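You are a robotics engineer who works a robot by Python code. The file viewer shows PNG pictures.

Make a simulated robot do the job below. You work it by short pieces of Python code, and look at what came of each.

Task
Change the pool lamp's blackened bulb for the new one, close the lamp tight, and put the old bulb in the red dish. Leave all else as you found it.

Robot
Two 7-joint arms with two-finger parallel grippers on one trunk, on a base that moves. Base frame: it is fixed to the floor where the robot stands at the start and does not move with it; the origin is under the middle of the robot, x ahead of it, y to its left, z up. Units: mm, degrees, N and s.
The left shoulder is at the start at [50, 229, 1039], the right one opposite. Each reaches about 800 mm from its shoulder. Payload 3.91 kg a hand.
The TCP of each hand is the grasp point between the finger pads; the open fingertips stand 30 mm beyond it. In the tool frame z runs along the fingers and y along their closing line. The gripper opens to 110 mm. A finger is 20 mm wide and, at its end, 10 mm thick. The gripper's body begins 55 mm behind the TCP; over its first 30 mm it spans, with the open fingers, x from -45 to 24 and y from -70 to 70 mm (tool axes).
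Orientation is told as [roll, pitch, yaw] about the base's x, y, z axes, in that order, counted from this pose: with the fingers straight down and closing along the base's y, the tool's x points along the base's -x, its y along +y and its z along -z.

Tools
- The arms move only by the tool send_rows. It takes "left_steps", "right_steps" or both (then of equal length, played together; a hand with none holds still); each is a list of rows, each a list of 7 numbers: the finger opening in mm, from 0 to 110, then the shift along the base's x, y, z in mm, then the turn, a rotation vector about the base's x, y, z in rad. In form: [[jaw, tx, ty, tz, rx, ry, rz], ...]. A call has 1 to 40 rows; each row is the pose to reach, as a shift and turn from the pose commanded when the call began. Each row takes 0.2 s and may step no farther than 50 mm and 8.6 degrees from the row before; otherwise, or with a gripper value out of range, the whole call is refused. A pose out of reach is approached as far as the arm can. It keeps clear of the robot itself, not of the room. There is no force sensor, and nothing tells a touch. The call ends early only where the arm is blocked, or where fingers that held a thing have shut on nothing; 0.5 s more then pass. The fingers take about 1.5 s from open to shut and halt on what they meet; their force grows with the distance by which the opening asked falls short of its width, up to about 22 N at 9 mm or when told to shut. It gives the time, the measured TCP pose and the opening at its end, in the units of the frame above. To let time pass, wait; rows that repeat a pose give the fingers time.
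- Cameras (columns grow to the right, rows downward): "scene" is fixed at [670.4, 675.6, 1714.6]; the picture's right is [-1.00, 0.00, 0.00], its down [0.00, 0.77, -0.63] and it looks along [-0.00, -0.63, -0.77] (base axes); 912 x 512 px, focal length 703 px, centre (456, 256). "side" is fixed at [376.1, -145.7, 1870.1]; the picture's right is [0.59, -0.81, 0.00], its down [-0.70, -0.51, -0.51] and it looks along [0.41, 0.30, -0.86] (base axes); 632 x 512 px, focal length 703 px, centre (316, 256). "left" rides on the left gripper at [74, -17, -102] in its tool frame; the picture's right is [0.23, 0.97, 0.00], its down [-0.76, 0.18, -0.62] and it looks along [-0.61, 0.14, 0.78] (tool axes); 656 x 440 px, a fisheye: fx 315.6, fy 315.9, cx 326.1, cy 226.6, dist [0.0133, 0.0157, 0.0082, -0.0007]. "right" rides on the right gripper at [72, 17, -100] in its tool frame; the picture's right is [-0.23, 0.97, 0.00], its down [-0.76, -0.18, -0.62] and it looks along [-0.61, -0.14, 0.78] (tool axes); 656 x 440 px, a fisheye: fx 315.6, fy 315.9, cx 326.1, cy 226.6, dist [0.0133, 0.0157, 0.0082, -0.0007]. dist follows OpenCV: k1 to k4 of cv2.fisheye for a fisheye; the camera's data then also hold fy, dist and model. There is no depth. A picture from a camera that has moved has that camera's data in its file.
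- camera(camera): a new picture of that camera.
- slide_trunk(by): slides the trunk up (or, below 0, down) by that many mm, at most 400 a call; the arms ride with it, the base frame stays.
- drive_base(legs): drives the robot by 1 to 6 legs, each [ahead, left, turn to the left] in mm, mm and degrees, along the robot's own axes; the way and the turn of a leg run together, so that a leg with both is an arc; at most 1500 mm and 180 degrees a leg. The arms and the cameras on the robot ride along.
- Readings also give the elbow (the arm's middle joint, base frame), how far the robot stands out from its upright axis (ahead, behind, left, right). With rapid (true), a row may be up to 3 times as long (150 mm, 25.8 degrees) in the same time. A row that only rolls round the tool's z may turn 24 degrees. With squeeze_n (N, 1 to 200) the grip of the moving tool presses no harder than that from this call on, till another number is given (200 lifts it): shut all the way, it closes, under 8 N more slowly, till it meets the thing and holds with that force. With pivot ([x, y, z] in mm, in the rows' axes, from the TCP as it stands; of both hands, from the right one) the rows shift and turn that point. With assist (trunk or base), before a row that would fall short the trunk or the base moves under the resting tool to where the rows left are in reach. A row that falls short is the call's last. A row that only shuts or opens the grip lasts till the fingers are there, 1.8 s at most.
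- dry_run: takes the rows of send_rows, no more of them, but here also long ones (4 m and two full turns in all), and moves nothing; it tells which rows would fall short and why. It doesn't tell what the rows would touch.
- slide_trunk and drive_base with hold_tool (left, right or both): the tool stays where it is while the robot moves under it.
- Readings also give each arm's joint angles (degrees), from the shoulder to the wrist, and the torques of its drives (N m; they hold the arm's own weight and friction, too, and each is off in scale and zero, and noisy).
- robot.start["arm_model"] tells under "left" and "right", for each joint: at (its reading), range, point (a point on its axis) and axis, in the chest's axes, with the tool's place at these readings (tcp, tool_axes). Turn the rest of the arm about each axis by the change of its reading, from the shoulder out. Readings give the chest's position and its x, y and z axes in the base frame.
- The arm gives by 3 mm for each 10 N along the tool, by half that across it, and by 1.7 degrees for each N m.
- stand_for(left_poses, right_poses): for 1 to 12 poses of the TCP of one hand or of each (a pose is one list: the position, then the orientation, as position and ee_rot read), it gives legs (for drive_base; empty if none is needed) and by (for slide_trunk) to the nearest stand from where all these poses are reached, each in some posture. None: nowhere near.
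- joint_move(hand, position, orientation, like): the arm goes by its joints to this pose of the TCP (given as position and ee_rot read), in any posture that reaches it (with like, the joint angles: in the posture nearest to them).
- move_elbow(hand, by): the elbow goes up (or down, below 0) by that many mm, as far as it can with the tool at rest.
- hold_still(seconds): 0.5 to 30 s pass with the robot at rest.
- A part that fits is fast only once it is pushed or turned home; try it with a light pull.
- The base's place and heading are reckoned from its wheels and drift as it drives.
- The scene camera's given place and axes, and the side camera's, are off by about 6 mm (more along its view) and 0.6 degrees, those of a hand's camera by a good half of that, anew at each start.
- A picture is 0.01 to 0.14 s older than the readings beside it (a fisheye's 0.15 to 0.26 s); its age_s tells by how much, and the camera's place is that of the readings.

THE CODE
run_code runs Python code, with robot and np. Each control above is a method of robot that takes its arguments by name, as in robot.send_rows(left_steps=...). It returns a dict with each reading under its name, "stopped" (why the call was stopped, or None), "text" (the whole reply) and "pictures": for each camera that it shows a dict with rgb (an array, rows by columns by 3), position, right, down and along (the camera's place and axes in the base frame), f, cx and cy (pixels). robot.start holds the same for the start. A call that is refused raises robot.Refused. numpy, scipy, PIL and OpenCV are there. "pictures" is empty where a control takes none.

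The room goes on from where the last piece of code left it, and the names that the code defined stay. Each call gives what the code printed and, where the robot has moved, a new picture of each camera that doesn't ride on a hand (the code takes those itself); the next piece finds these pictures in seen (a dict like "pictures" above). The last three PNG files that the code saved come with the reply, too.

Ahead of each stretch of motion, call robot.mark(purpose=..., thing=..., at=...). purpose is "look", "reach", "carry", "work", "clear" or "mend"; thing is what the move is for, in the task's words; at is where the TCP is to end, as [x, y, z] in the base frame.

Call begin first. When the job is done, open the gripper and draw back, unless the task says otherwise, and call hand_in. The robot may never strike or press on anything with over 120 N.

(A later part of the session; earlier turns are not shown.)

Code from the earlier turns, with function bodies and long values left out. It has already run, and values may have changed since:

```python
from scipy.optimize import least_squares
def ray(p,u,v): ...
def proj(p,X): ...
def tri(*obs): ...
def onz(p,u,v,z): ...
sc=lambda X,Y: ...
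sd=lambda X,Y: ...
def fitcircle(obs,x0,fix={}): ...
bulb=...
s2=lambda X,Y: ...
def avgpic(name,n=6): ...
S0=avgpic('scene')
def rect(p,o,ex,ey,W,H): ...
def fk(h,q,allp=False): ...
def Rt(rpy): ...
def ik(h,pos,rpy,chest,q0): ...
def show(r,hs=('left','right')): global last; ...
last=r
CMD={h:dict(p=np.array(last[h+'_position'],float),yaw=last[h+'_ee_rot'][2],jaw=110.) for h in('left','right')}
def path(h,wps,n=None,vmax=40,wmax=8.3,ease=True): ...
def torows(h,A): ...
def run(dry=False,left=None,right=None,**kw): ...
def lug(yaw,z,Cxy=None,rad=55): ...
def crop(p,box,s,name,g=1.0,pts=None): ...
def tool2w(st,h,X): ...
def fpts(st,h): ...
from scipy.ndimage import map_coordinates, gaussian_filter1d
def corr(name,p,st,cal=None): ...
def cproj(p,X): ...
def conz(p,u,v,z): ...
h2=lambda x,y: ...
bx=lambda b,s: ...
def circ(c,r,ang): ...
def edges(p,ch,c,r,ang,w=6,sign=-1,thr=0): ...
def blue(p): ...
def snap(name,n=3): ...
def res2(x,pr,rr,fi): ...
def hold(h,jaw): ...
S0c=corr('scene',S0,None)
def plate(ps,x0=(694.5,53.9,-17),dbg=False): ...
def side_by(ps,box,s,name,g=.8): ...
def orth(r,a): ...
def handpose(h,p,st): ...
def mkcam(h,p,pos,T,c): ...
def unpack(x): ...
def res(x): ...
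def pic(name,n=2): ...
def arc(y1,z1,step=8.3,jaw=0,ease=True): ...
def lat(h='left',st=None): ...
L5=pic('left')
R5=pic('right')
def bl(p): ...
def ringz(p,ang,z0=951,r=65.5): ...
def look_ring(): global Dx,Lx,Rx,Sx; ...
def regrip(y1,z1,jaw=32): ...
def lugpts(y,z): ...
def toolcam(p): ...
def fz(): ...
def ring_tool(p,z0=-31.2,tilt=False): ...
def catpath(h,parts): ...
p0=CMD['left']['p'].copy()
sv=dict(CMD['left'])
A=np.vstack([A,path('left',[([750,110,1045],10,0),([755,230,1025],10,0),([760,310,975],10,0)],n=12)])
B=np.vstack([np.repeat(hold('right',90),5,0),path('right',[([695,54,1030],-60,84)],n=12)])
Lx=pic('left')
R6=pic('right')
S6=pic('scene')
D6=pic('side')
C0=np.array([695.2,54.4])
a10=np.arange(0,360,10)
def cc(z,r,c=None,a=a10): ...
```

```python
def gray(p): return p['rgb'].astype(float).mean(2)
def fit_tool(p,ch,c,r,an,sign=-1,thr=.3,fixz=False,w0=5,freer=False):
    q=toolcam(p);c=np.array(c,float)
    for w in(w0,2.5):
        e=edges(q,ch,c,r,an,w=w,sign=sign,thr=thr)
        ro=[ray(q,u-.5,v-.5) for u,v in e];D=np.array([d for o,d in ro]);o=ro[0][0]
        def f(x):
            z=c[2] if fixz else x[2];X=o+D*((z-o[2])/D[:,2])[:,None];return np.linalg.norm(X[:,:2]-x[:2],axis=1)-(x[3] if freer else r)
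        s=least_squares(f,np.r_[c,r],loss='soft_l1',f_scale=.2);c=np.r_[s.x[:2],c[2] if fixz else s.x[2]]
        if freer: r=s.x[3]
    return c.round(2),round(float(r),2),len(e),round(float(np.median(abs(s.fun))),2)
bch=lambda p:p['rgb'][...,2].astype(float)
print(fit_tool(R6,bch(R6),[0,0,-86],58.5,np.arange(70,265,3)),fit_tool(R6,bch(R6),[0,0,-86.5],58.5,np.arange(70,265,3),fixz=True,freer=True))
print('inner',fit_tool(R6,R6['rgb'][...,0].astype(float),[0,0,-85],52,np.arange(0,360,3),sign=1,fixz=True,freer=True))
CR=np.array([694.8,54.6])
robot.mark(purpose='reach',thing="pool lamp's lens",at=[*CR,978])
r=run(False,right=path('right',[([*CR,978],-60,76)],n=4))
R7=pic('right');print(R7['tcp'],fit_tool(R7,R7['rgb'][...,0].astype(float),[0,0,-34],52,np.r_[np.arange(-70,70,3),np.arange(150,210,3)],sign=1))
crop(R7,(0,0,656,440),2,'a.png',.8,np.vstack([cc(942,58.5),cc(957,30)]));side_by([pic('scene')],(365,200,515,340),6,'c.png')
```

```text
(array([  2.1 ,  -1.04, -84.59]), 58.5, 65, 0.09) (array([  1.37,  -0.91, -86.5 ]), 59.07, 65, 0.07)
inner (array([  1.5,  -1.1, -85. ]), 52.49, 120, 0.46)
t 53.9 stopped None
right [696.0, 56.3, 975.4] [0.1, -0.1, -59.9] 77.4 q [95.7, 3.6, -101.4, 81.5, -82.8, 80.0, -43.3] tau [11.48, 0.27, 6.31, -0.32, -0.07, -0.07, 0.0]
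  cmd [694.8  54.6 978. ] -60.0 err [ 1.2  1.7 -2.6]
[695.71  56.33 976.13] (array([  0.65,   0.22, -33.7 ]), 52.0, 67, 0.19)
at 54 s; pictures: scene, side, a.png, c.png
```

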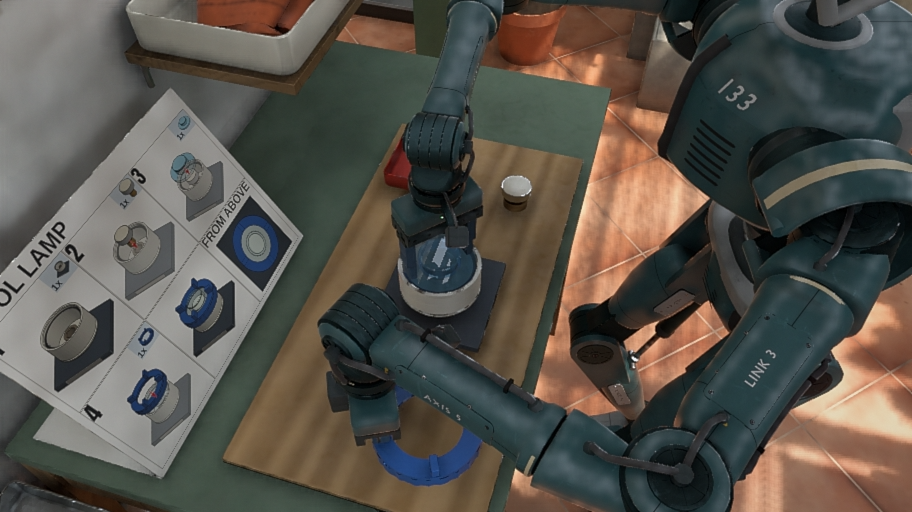

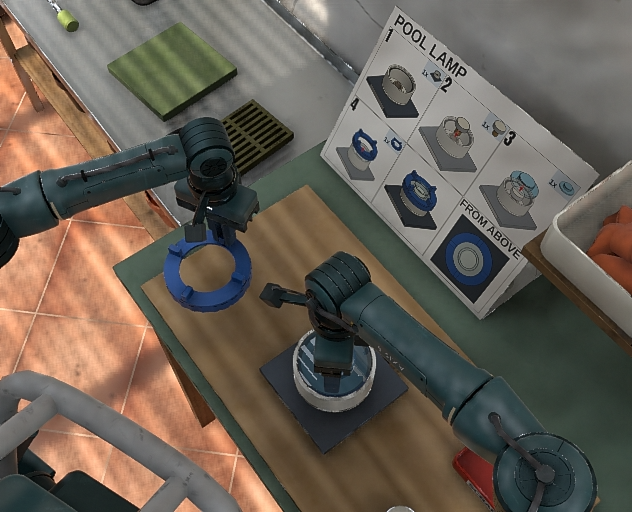

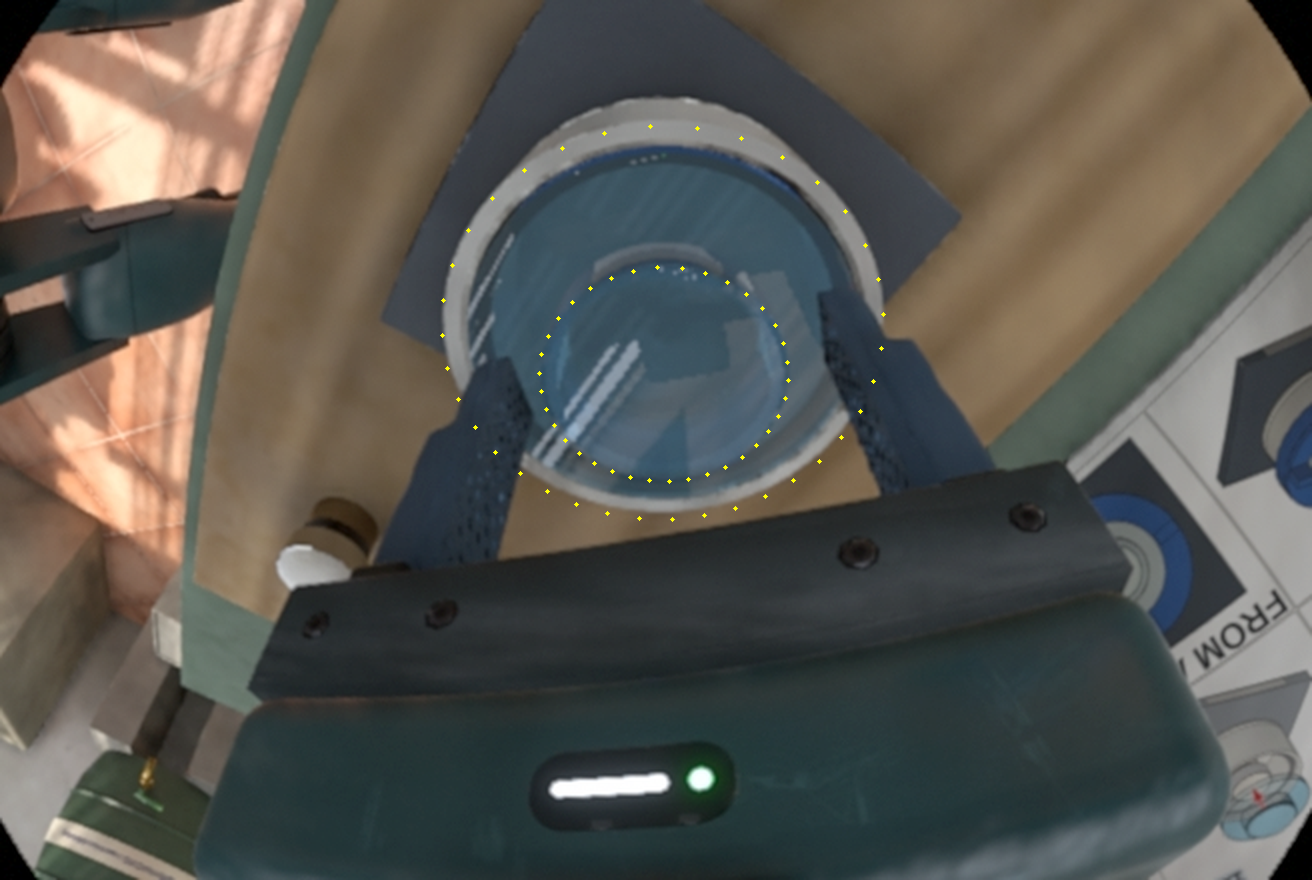

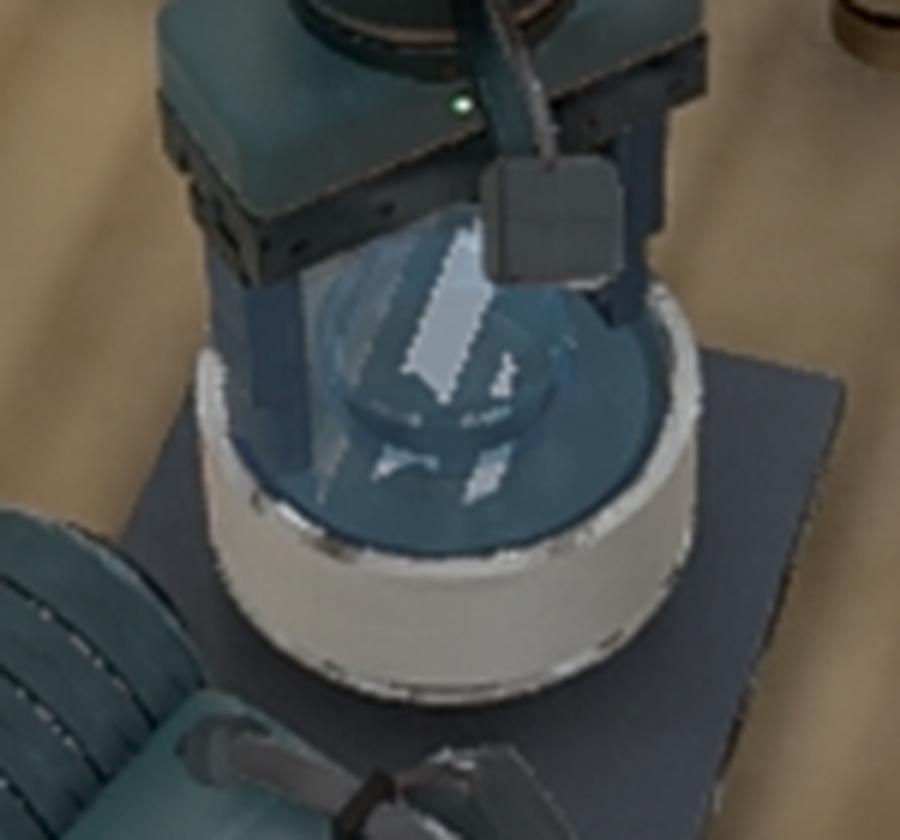

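```python
def force(h='right',g3=21.3):
    st=last;t,T,pts,axs=fk(h,st[h+'_joint angles'],True);tip=t+25*T[:,2]
    J=np.array([np.cross(axs[i],tip-pts[i])/1000 for i in range(7)]);tau=np.array(st[h+'_joint torques'])
    F=np.linalg.solve(J[4:6,:2],tau[4:6]);return F.round(1),round(float((tau[2]-J[2,:2]@F)/J[2,2]-g3),1),round(float((tau[0]-J[0,:2]@F)/J[0,2]),1)
print(force())
LENS=dict(CMD['right'])
robot.mark(purpose='carry',thing="pool lamp's lens",at=[662,-87,897])
A=np.array([[*CR,978,-60,0]]+[[*CR,z,-60,0] for z in(981,986,995,1005)])
r=run(False,right=A);print(force())
R8=pic('right');S8=pic('scene');print(R8['tcp'])
crop(R8,(0,0,656,440),2,'a.png',.8);side_by([S8],(365,190,515,330),6,'c.png')
```

```text
(array([0.4, 0.2]), -0.9, 28.6)
t 55.8 stopped None
right [695.2, 55.2, 1002.9] [0.1, -0.2, -59.8] 58.0 q [98.1, 4.0, -99.4, 81.7, -80.8, 82.5, -43.5] tau [12.52, -0.11, 6.77, -0.18, 0.17, 0.15, 0.11]
  cmd [ 694.8   54.6 1005. ] -60.0 err [ 0.4  0.6 -2.1]
(array([-0.9, -0.5]), 1.1, 32.0)
[ 694.72   55.53 1003.28]
at 56 s; pictures: scene, side, a.png, c.png
```

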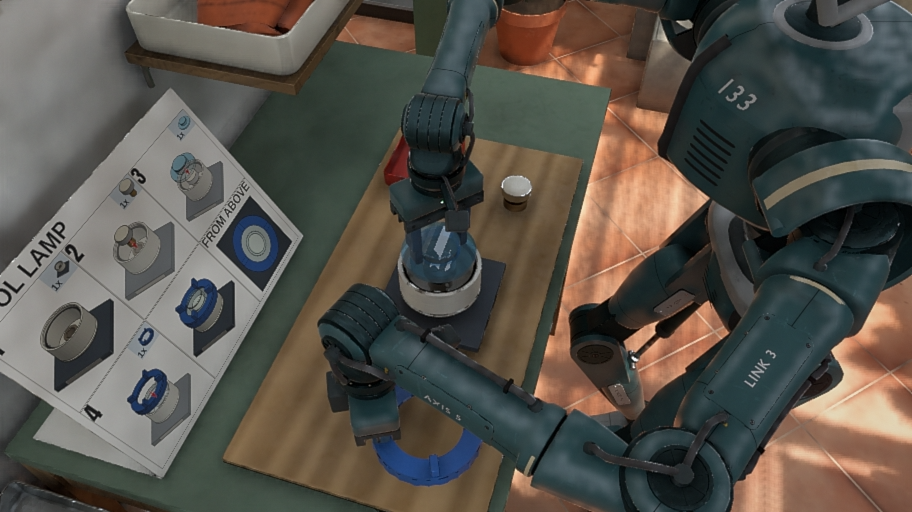

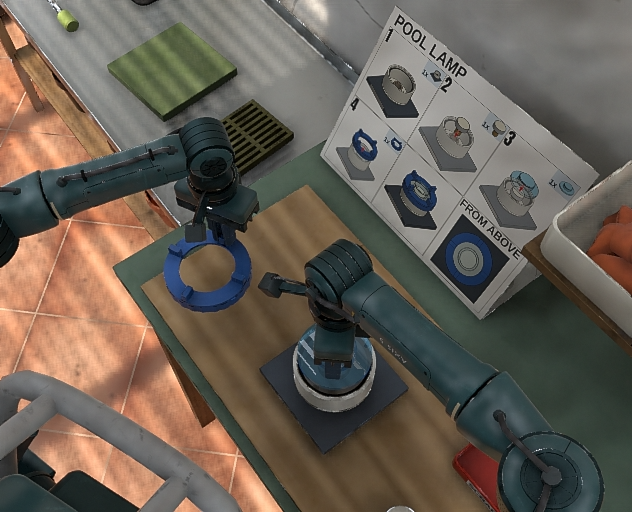

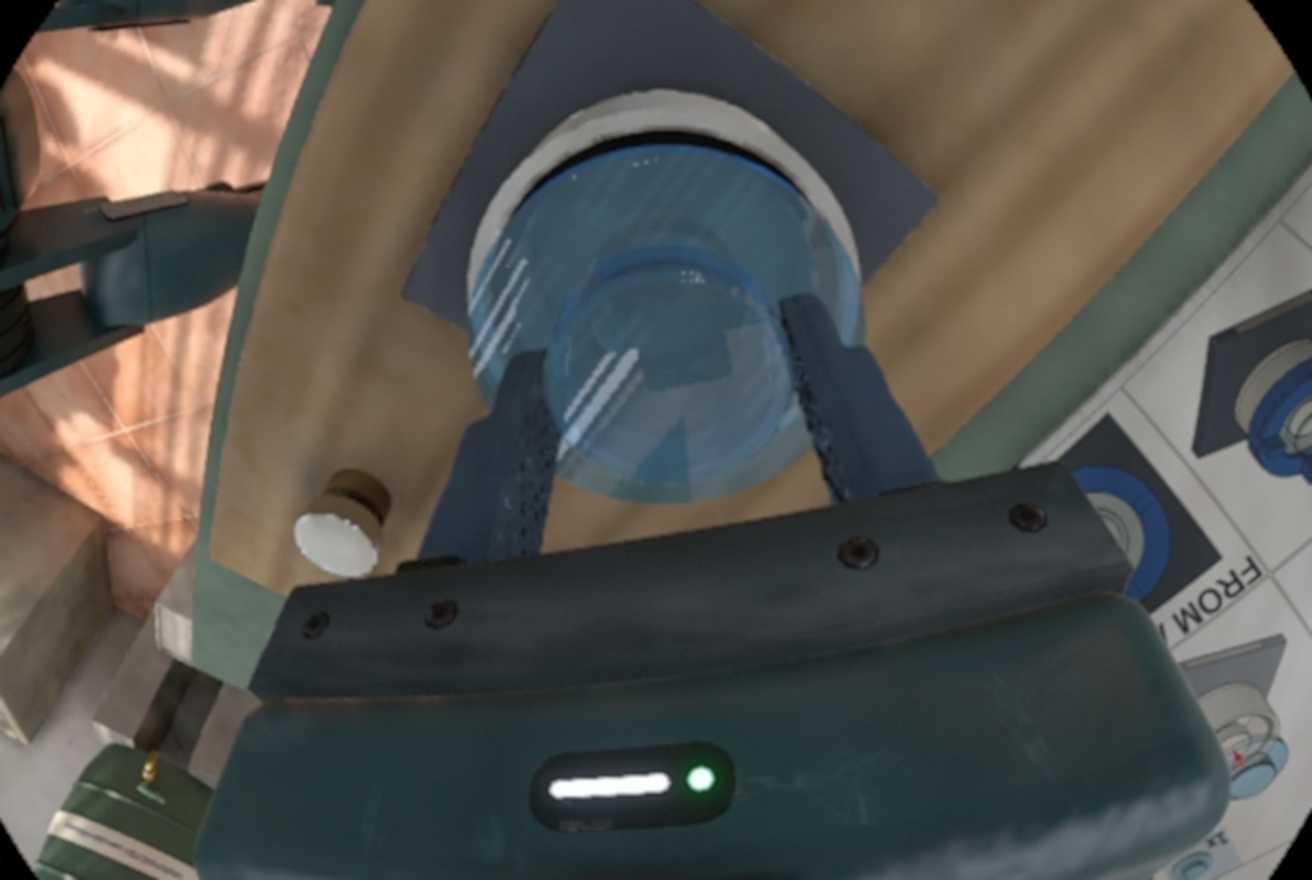

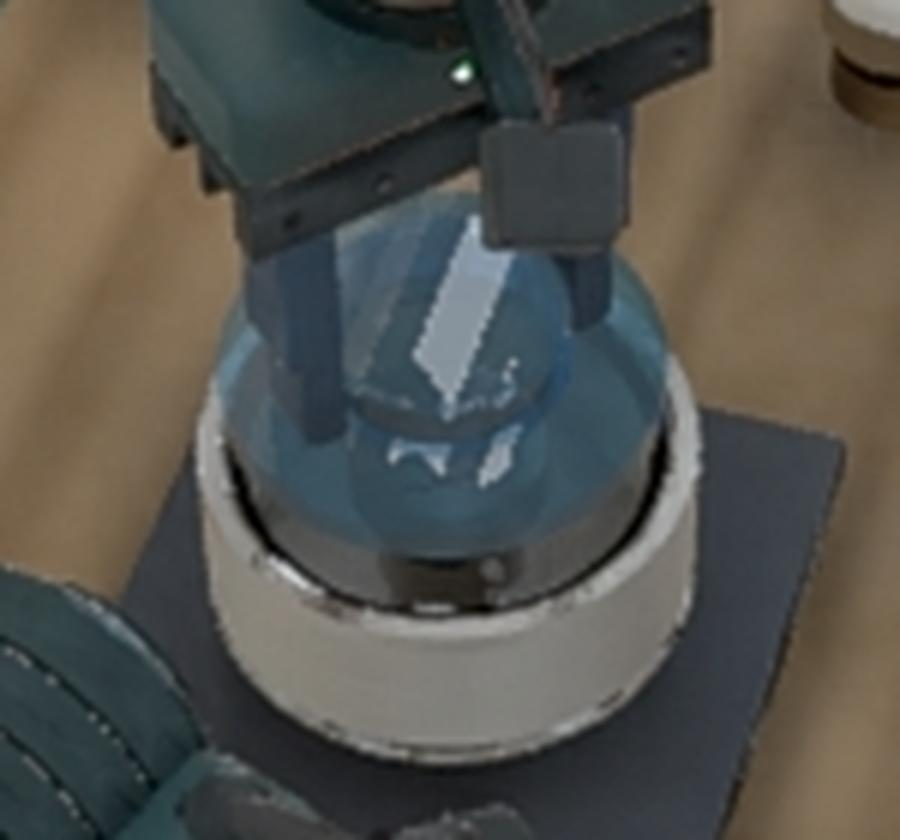

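```python
print('lens in hand',fit_tool(R8,bl(R8),[0,0,-33],51,np.r_[np.arange(60,100,3),np.arange(145,215,3),np.arange(270,295,3)]))
LP=np.array([663.,-86.])
A=catpath('right',[([([672,-45,1000],-60,0),([664,-82,955],-60,0),([*LP,912],-60,0)],dict(vmax=32))])
A=np.vstack([A,[*LP,905,-60,0],[*LP,900.5,-60,0]]);print(A.round())
r=run(False,right=A);print(force())
R9=pic('right');S9=pic('scene');D9=pic('side');print(R9['tcp'])
crop(R9,(0,0,656,440),2,'a.png',.8);side_by([S9],(375,170,525,330),7,'c.png');side_by([D9],(270,300,420,500),6,'b.png')
```

```text
lens in hand (array([  0.72,   0.02, -30.23]), 51.0, 46, 0.09)
[[ 690.   35. 1005.  -60.    0.]
 [ 683.    4. 1004.  -60.    0.]
 [ 677.  -24. 1002.  -60.    0.]
 [ 671.  -48.  999.  -60.    0.]
 [ 666.  -71.  979.  -60.    0.]
 [ 664.  -83.  950.  -60.    0.]
 [ 663.  -86.  926.  -60.    0.]
 [ 663.  -86.  912.  -60.    0.]
 [ 663.  -86.  905.  -60.    0.]
 [ 663.  -86.  900.  -60.    0.]]
t 58.1 stopped None
right [663.3, -84.9, 900.7] [0.1, -0.3, -59.8] 58.0 q [90.7, 28.3, -109.1, 104.7, -94.4, 71.8, -43.0] tau [9.35, -1.22, 6.04, 1.04, -0.17, -0.41, 0.12]
  cmd [663.  -86.  900.5] -60.0 err [0.3 1.1 0.2]
(array([1.2, 1.7]), -3.2, 24.5)
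[663.34 -85.19 900.03]
at 58 s; pictures: scene, side, a.png, c.png, b.png
```

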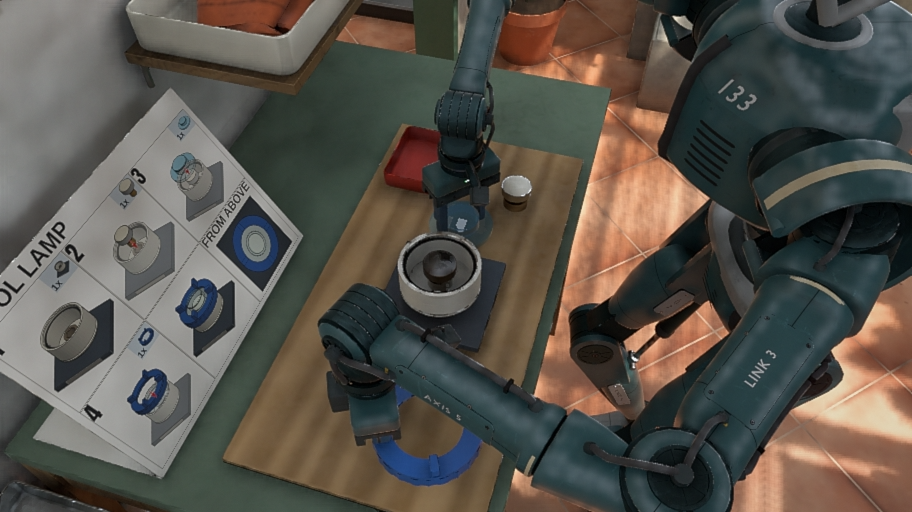

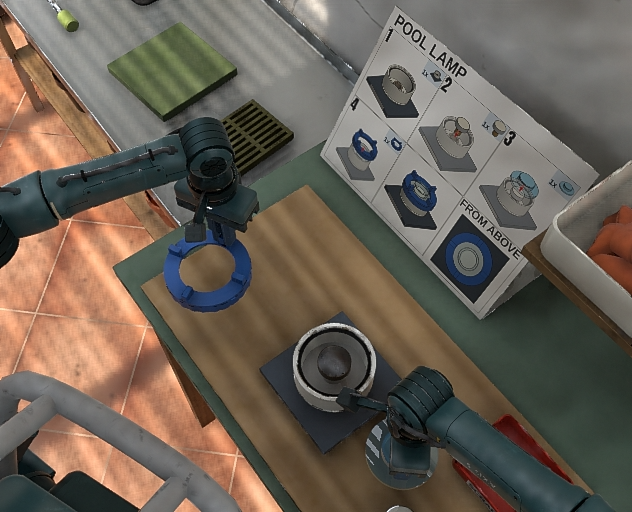

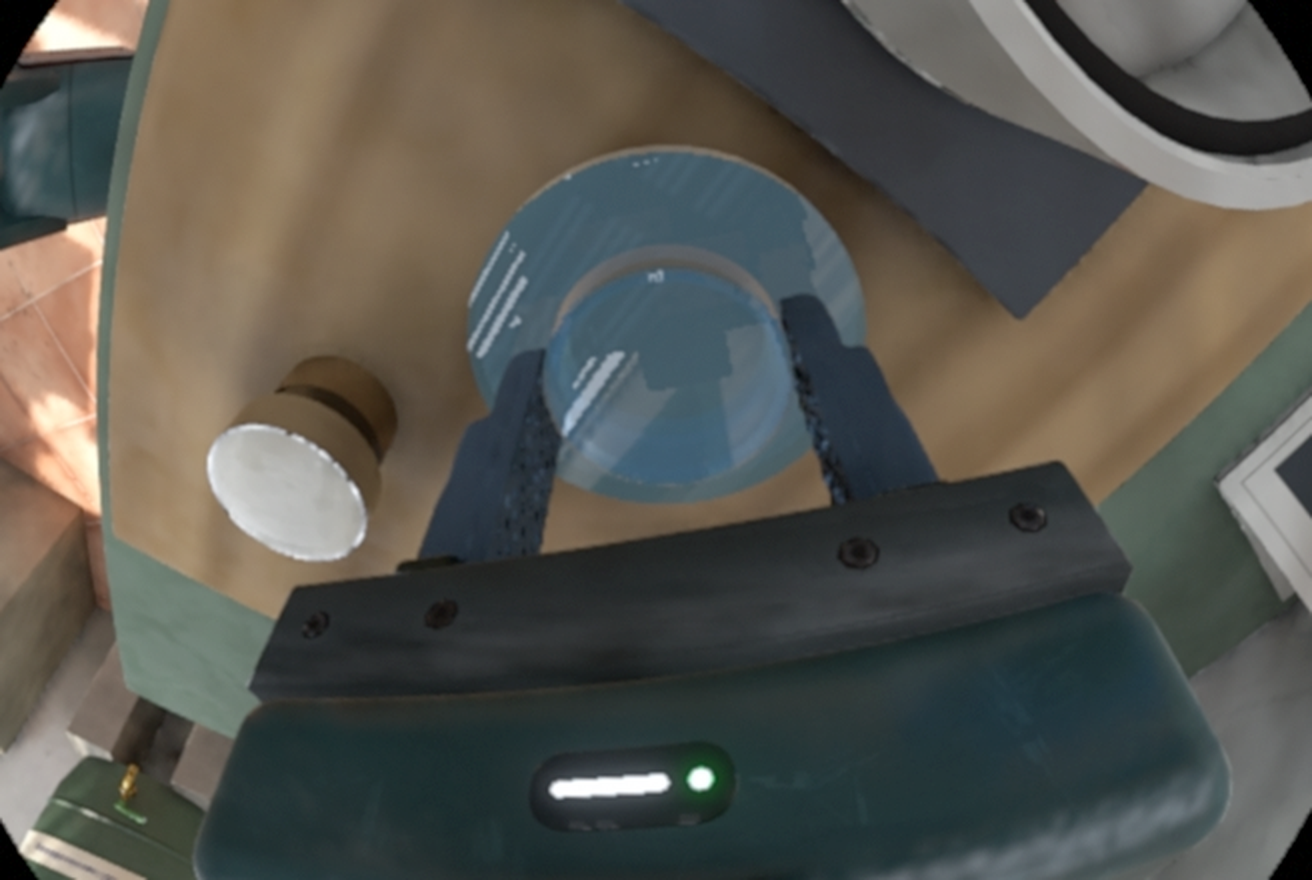

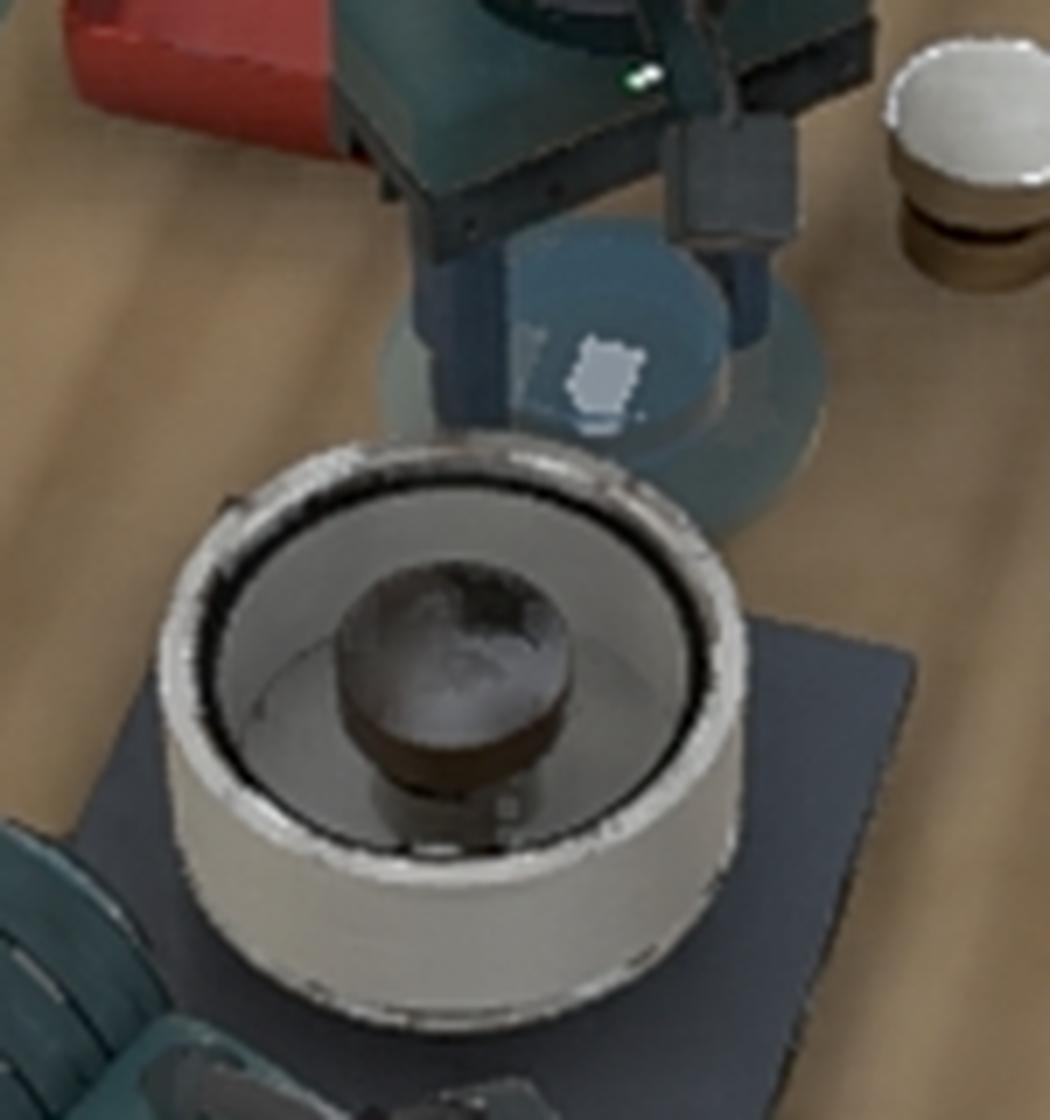

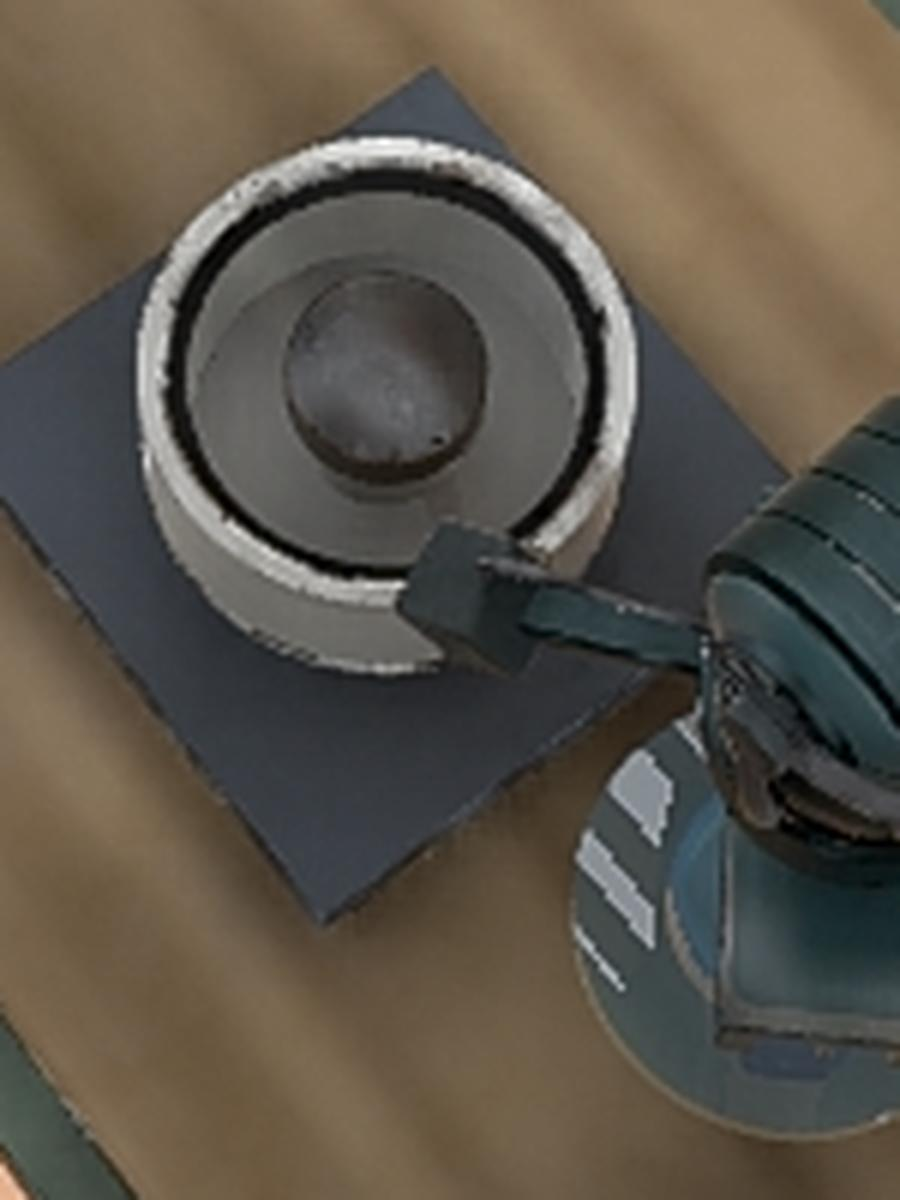

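```python
a=bx((375,170),7);b=bx((270,300),6)
ob=[(S9,*a(*q)) for q in[(335,655),(370,585),(455,560),(540,590),(572,655),(540,720),(455,750),(370,720)]]+[(D9,*b(*q)) for q in[(284,368),(315,298),(386,270),(458,298),(488,368),(458,435),(386,463),(315,435)]]
print('old bulb',fitcircle(ob,[695,54,938,24]))
gi=[(S9,*a(*q)) for q in[(218,670),(290,540),(455,487),(620,540),(690,670)]]+[(D9,*b(*q)) for q in[(187,380),(245,245),(386,192),(530,248),(586,380),(245,513),(380,567)]]
print('inner wall top',fitcircle(gi,[695,54,938,47]))
print('head bottom z',fitcircle([(S9,*a(455,795)),(D9,*b(386,483))],[695,54,925,24],{'x':695.2,'y':54.4,'r':23.5}))
h3=lambda x,y:(x/2-.5,y/2-.5)
nb=[(R9,*h3(*q)) for q in[(207,468),(218,437),(255,423),(310,440),(352,480),(368,520),(355,551),(320,561),(265,545),(222,505)]]+[(S0c if False else corr('scene',S0,None),*o[1:]) for o in bulb[:8]]
print('new bulb',fitcircle(nb,[573,-138,900,24]),fitcircle(nb[:10],[573,-138,900,24],{'r':24}))
LENSP=dict(CMD['right'])
A=np.vstack([hold('right',72),catpath('right',[([([*LP,935],-60,72),([668,-66,990],-60,70),([685,15,1008],-60,66),([*CR,1000],-60,62)],dict(vmax=40))])]);A[1:4,4]=72;print(A.round())
robot.mark(purpose='reach',thing="blackened bulb",at=[*CR,955])
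r=run(False,right=A);print(force())
R10=pic('right');print(R10['tcp'])
crop(R10,(0,0,656,440),2,'a.png',.8,np.vstack([cc(942,58.5),cc(938,24)]))
```

```text
old bulb (array([695.2,  55. , 941.7,  24.1]), 0.39)
inner wall top (array([695.1,  54.5, 936.9,  47.3]), 0.21)
head bottom z (array([695.2,  54.4, 925.3,  23.5]), 0.83)
new bulb (array([ 572.9, -138.6,  898.7,   24.7]), 0.78) (array([ 574. , -134.8,  901.2,   24. ]), 0.15)
[[ 663.  -86.  900.  -60.   72.]
 [ 663.  -86.  918.  -60.   72.]
 [ 664.  -84.  952.  -60.   72.]
 [ 667.  -71.  984.  -60.   72.]
 [ 671.  -51.  997.  -60.   69.]
 [ 678.  -18. 1005.  -60.   68.]
 [ 685.   16. 1008.  -60.   66.]
 [ 691.   41. 1004.  -60.   64.]
 [ 695.   55. 1000.  -60.   62.]]
t 60.8 stopped None
right [695.2, 53.9, 998.8] [0.1, 0.3, -59.9] 61.8 q [97.5, 4.3, -99.4, 81.9, -81.3, 82.2, -43.6] tau [11.52, 0.64, 6.38, 0.23, -0.09, -0.04, 0.09]
  cmd [ 694.8   54.6 1000. ] -60.0 err [ 0.4 -0.7 -1.2]
(array([0.5, 0.1]), -0.7, 28.7)
[694.73  53.96 998.97]
at 61 s; pictures: scene, side, a.png
```

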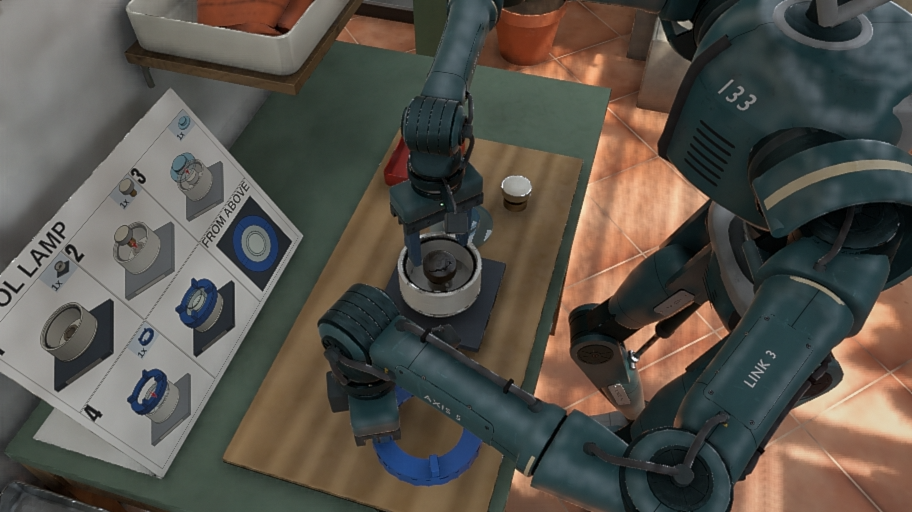

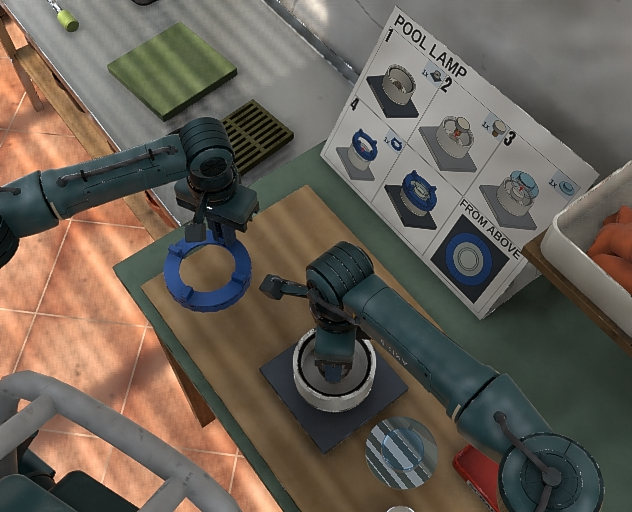

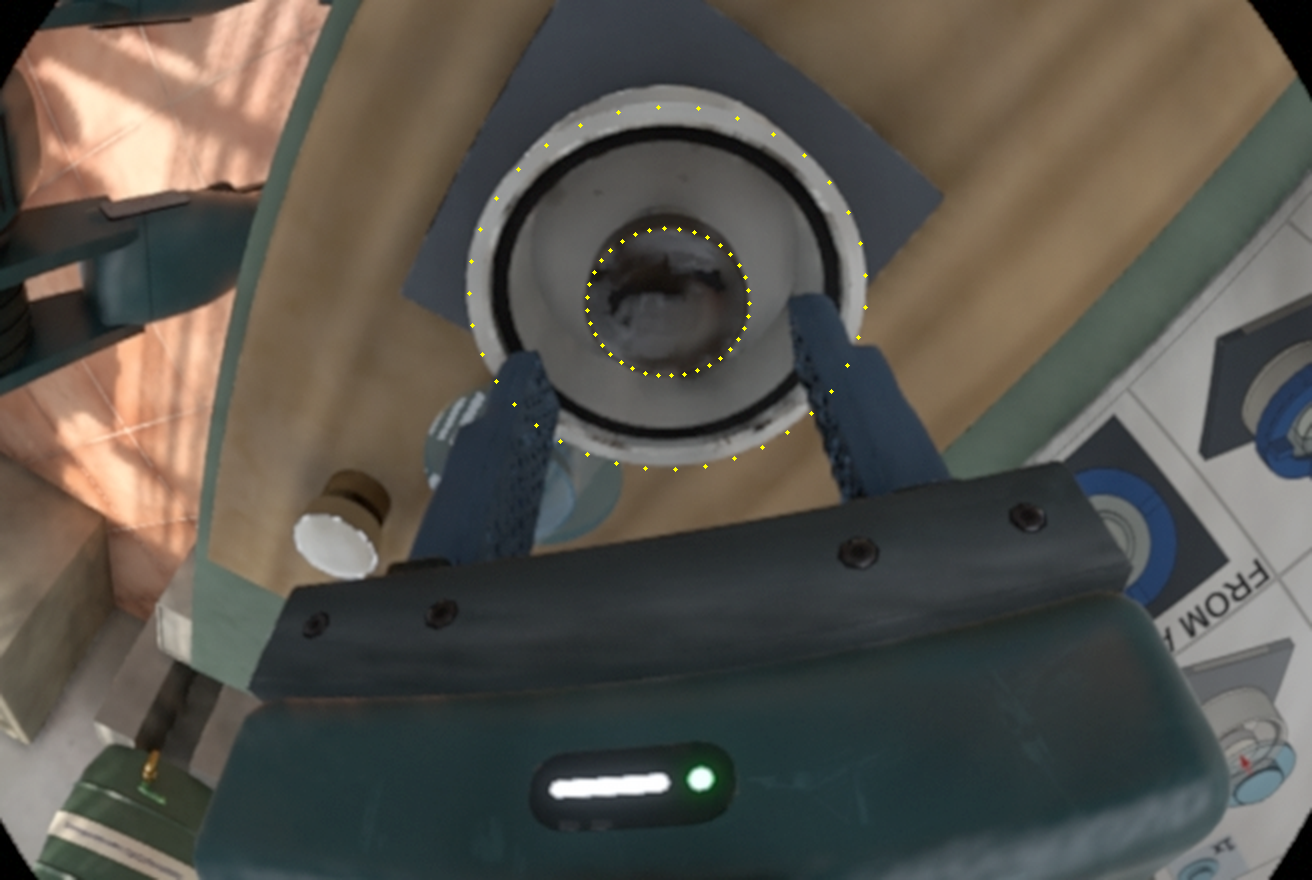

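```python
q=toolcam(R10);o,d=ray(q,878/2,348/2);print('step',o+d*(10-o[0])/d[0])
def gasket(p,z): return fit_tool(p,gray(p),[0,0,z],47.3,np.r_[np.arange(-72,72,3),np.arange(155,205,3)],sign=-1,w0=3.5)
def bulbfit(p,z,sign=1,fixz=False): return fit_tool(p,gray(p),[0,0,z],24,np.arange(80,280,4),sign=sign,w0=4,fixz=fixz)
print(gasket(R10,-62),bulbfit(R10,-59))
r=run(False,right=path('right',[([*CR,956],-60,62)],n=4));print(force())
R11=pic('right');print(R11['tcp'],gasket(R11,-17))
crop(R11,(0,0,656,440),2,'a.png',.8,np.vstack([cc(942,58.5),cc(940,24)]))
```

```text
step [ 10.   -45.45   1.11]
(array([  0.91,  -0.4 , -63.68]), 47.3, 65, 0.08) (array([  0.73,  -0.3 , -58.13]), 24.0, 50, 0.2)
t 62.0 stopped None
right [696.0, 54.6, 953.1] [0.2, 0.3, -59.9] 61.8 q [93.2, 3.6, -102.4, 81.1, -84.8, 78.4, -43.3] tau [11.82, 0.06, 6.45, 0.59, 0.04, -0.01, 0.13]
  cmd [694.8  54.6 956. ] -60.0 err [ 1.2  0.  -2.9]
(array([-0.2,  0.1]), -0.3, 29.8)
[695.74  54.9  953.65] (array([  0.29,   1.67, -20.72]), 47.3, 65, 0.11)
at 62 s; pictures: scene, side, a.png
```

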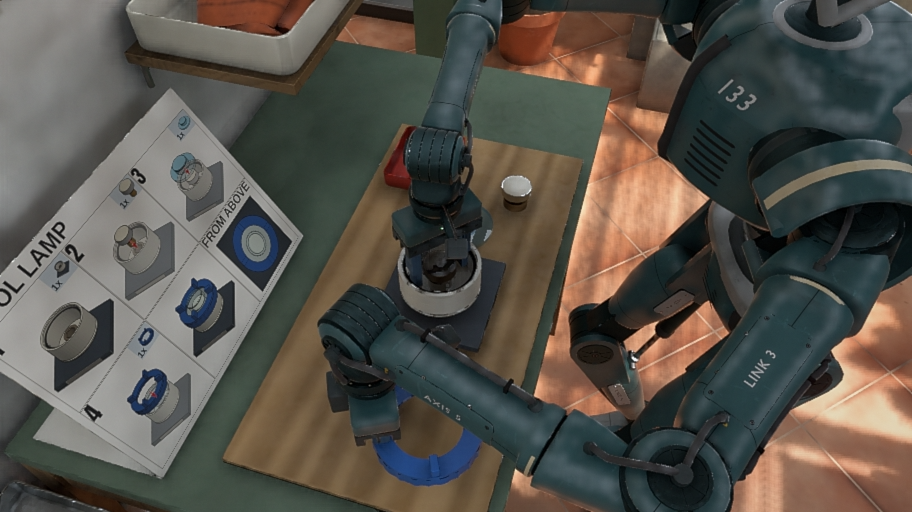

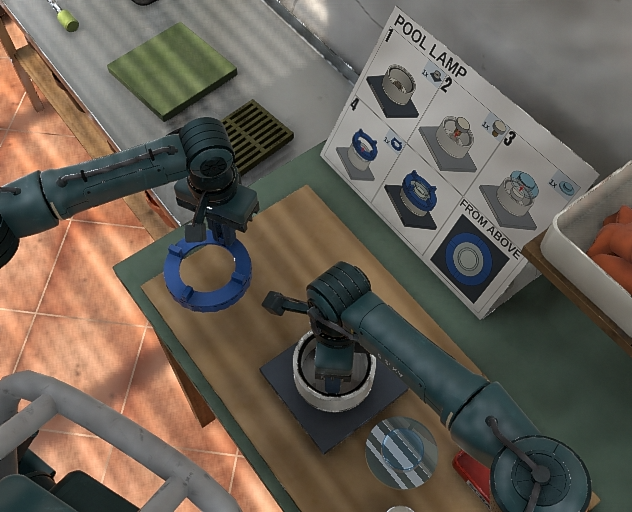

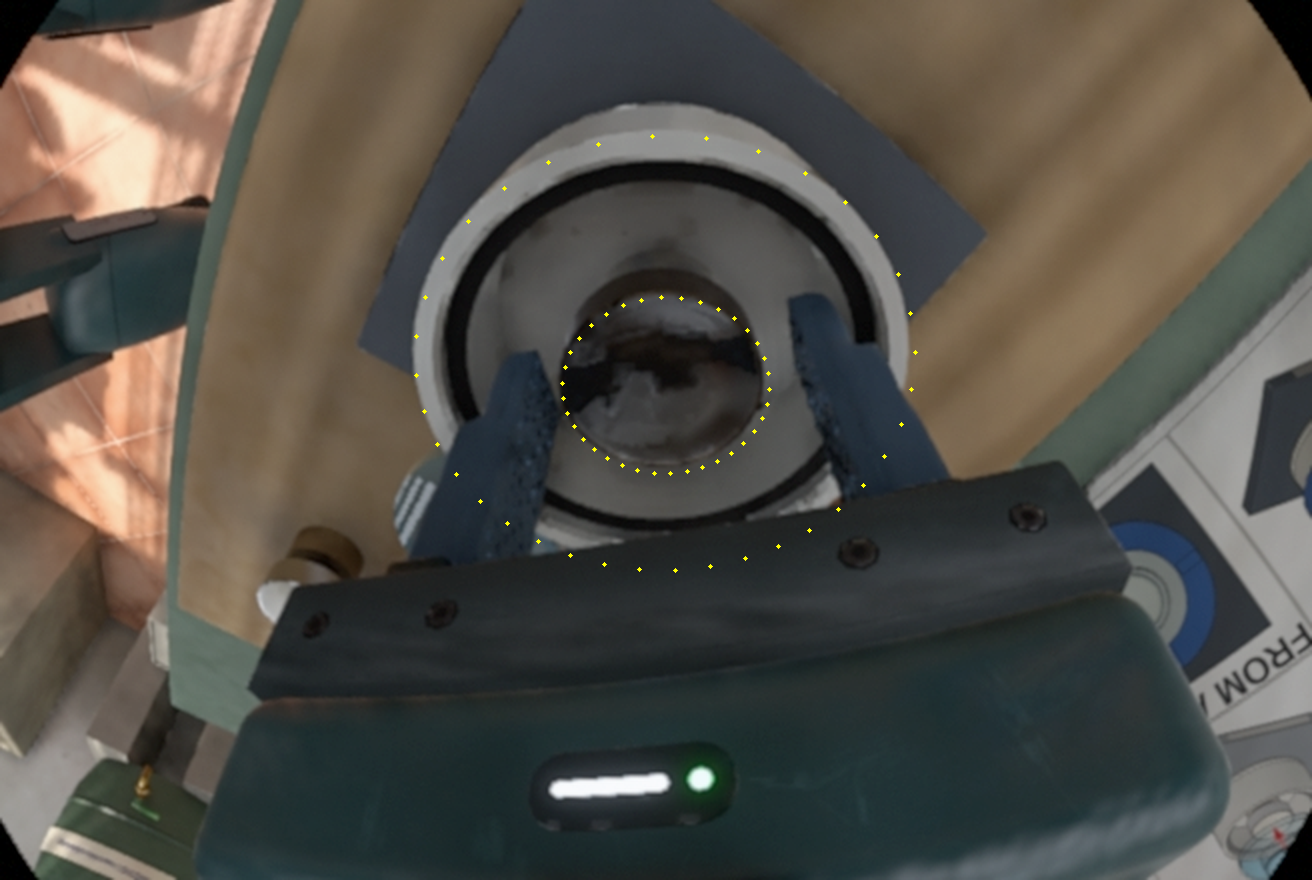

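```python
CB=CR+[-.7,-.3]
robot.mark(purpose='work',thing="blackened bulb",at=[*CB,1000])
r=run(False,right=hold('right',0),squeeze_n=16);print(force())
R12=pic('right');print(R12['tcp'],gasket(R12,-19),bulbfit(R12,-15))
r=run(False,right=np.array([[*CB,958,-60,0],[*CB,960,-60,0]]));print(force())
R13=pic('right');print(R13['tcp'],gasket(R13,-21),bulbfit(R13,-15))
side_by([R12,R13],(190,40,480,300),3,'a.png')
```

```text
t 63.0 stopped None
right [696.0, 54.6, 953.1] [0.2, 0.3, -59.9] 46.7 q [93.2, 3.6, -102.4, 81.1, -84.8, 78.4, -43.3] tau [11.68, -0.39, 6.26, -0.19, 0.03, 0.03, 0.08]
  cmd [694.8  54.6 956. ] -60.0 err [ 1.2  0.  -2.9]
(array([-0.2, -0.1]), -0.8, 29.5)
[695.73  54.9  953.65] (array([ -0.16,   0.91, -17.82]), 47.3, 65, 0.1) (array([ 6.73, -1.76, -6.61]), 24.0, 50, 0.59)
t 63.9 stopped None
right [694.7, 56.1, 957.2] [0.2, 0.3, -59.9] 46.7 q [93.6, 3.7, -102.1, 81.4, -84.5, 78.7, -43.1] tau [12.59, 0.47, 6.4, 0.01, 0.11, 0.11, 0.08]
  cmd [694.1  54.3 960. ] -60.0 err [ 0.6  1.8 -2.8]
(array([-0.6, -0.4]), -0.1, 32.1)
[694.87  55.45 957.15] (array([ -0.65,   0.09, -20.93]), 47.3, 65, 0.1) (array([  3.78,  -0.42, -10.59]), 24.0, 50, 0.72)
at 64 s; pictures: scene, side, a.png
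```

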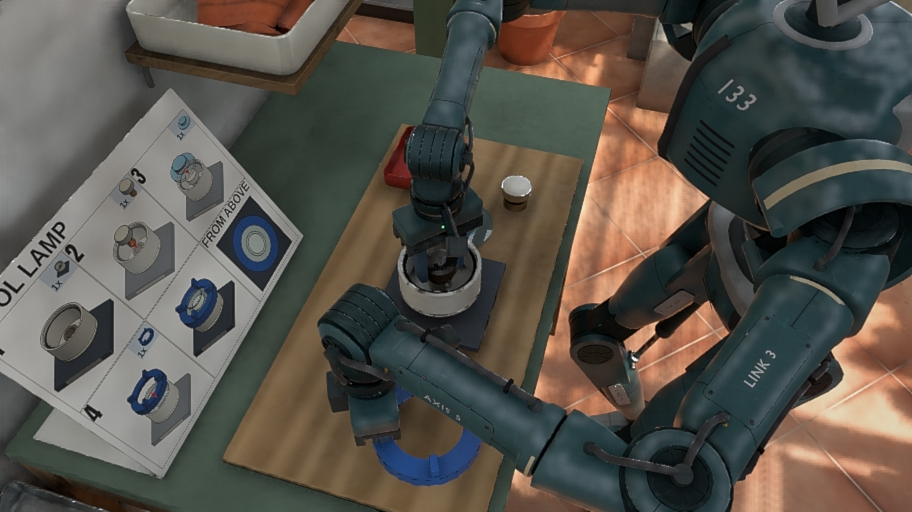

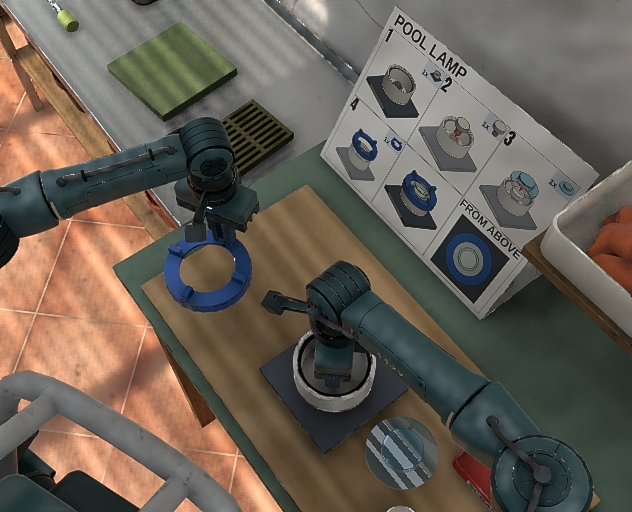

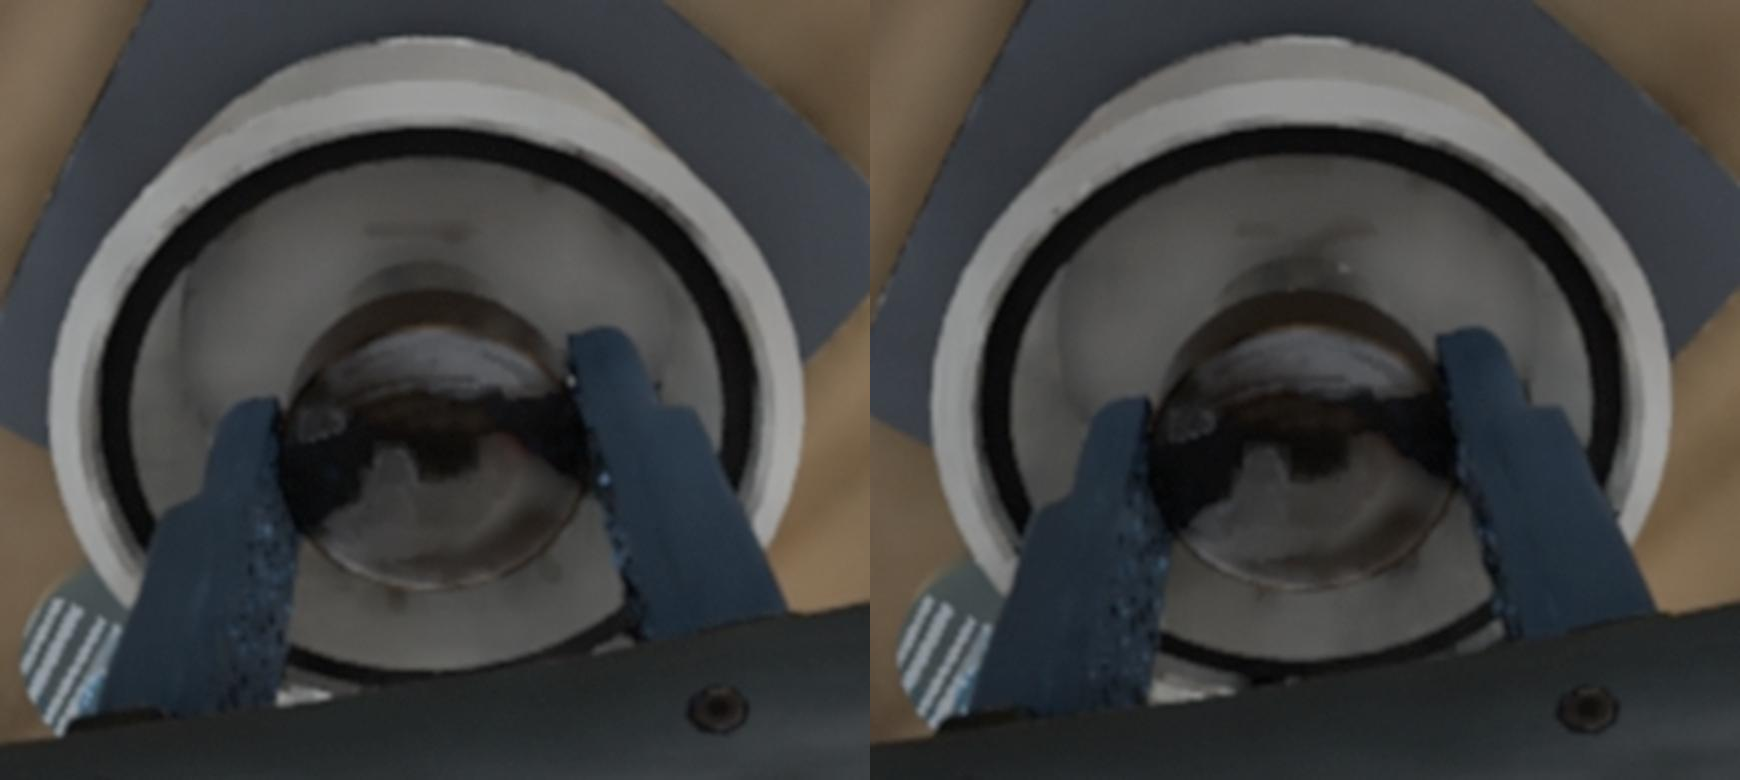

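```python
r=run(False,right=np.array([[*CB,z,-60,0] for z in(964,971,981,995,1010,1018)]));print(force())
R14=pic('right');S14=pic('scene');print(R14['tcp'],gasket(R14,-80))
crop(R14,(0,0,656,440),2,'a.png',.7);side_by([S14],(385,200,495,325),8,'c.png',.7)
for n,(u,v) in {'a':(584,312),'b':(805,322),'c':(778,465),'d':(586,456)}.items(): print(n,conz(R5,u/2,v/2,890))
```

```text
t 65.4 stopped None
right [693.7, 55.2, 1017.4] [0.2, 0.3, -59.9] 46.7 q [98.9, 4.4, -97.8, 82.1, -80.2, 84.1, -43.3] tau [12.53, 0.08, 6.94, -0.41, 0.13, 0.13, 0.03]
  cmd [ 694.1   54.3 1018. ] -60.0 err [-0.4  0.9 -0.6]
(array([-0.7, -0.4]), 1.5, 32.0)
[ 693.36   55.49 1017.91] (array([ -1.27,  -0.61, -78.75]), 47.3, 49, 0.08)
a [ 658.92 -273.2   890.  ]
b [ 692.54 -152.5   890.  ]
c [ 793.29 -180.57  890.  ]
d [ 757.15 -301.71  890.  ]
at 65 s; pictures: scene, side, a.png, c.png
```

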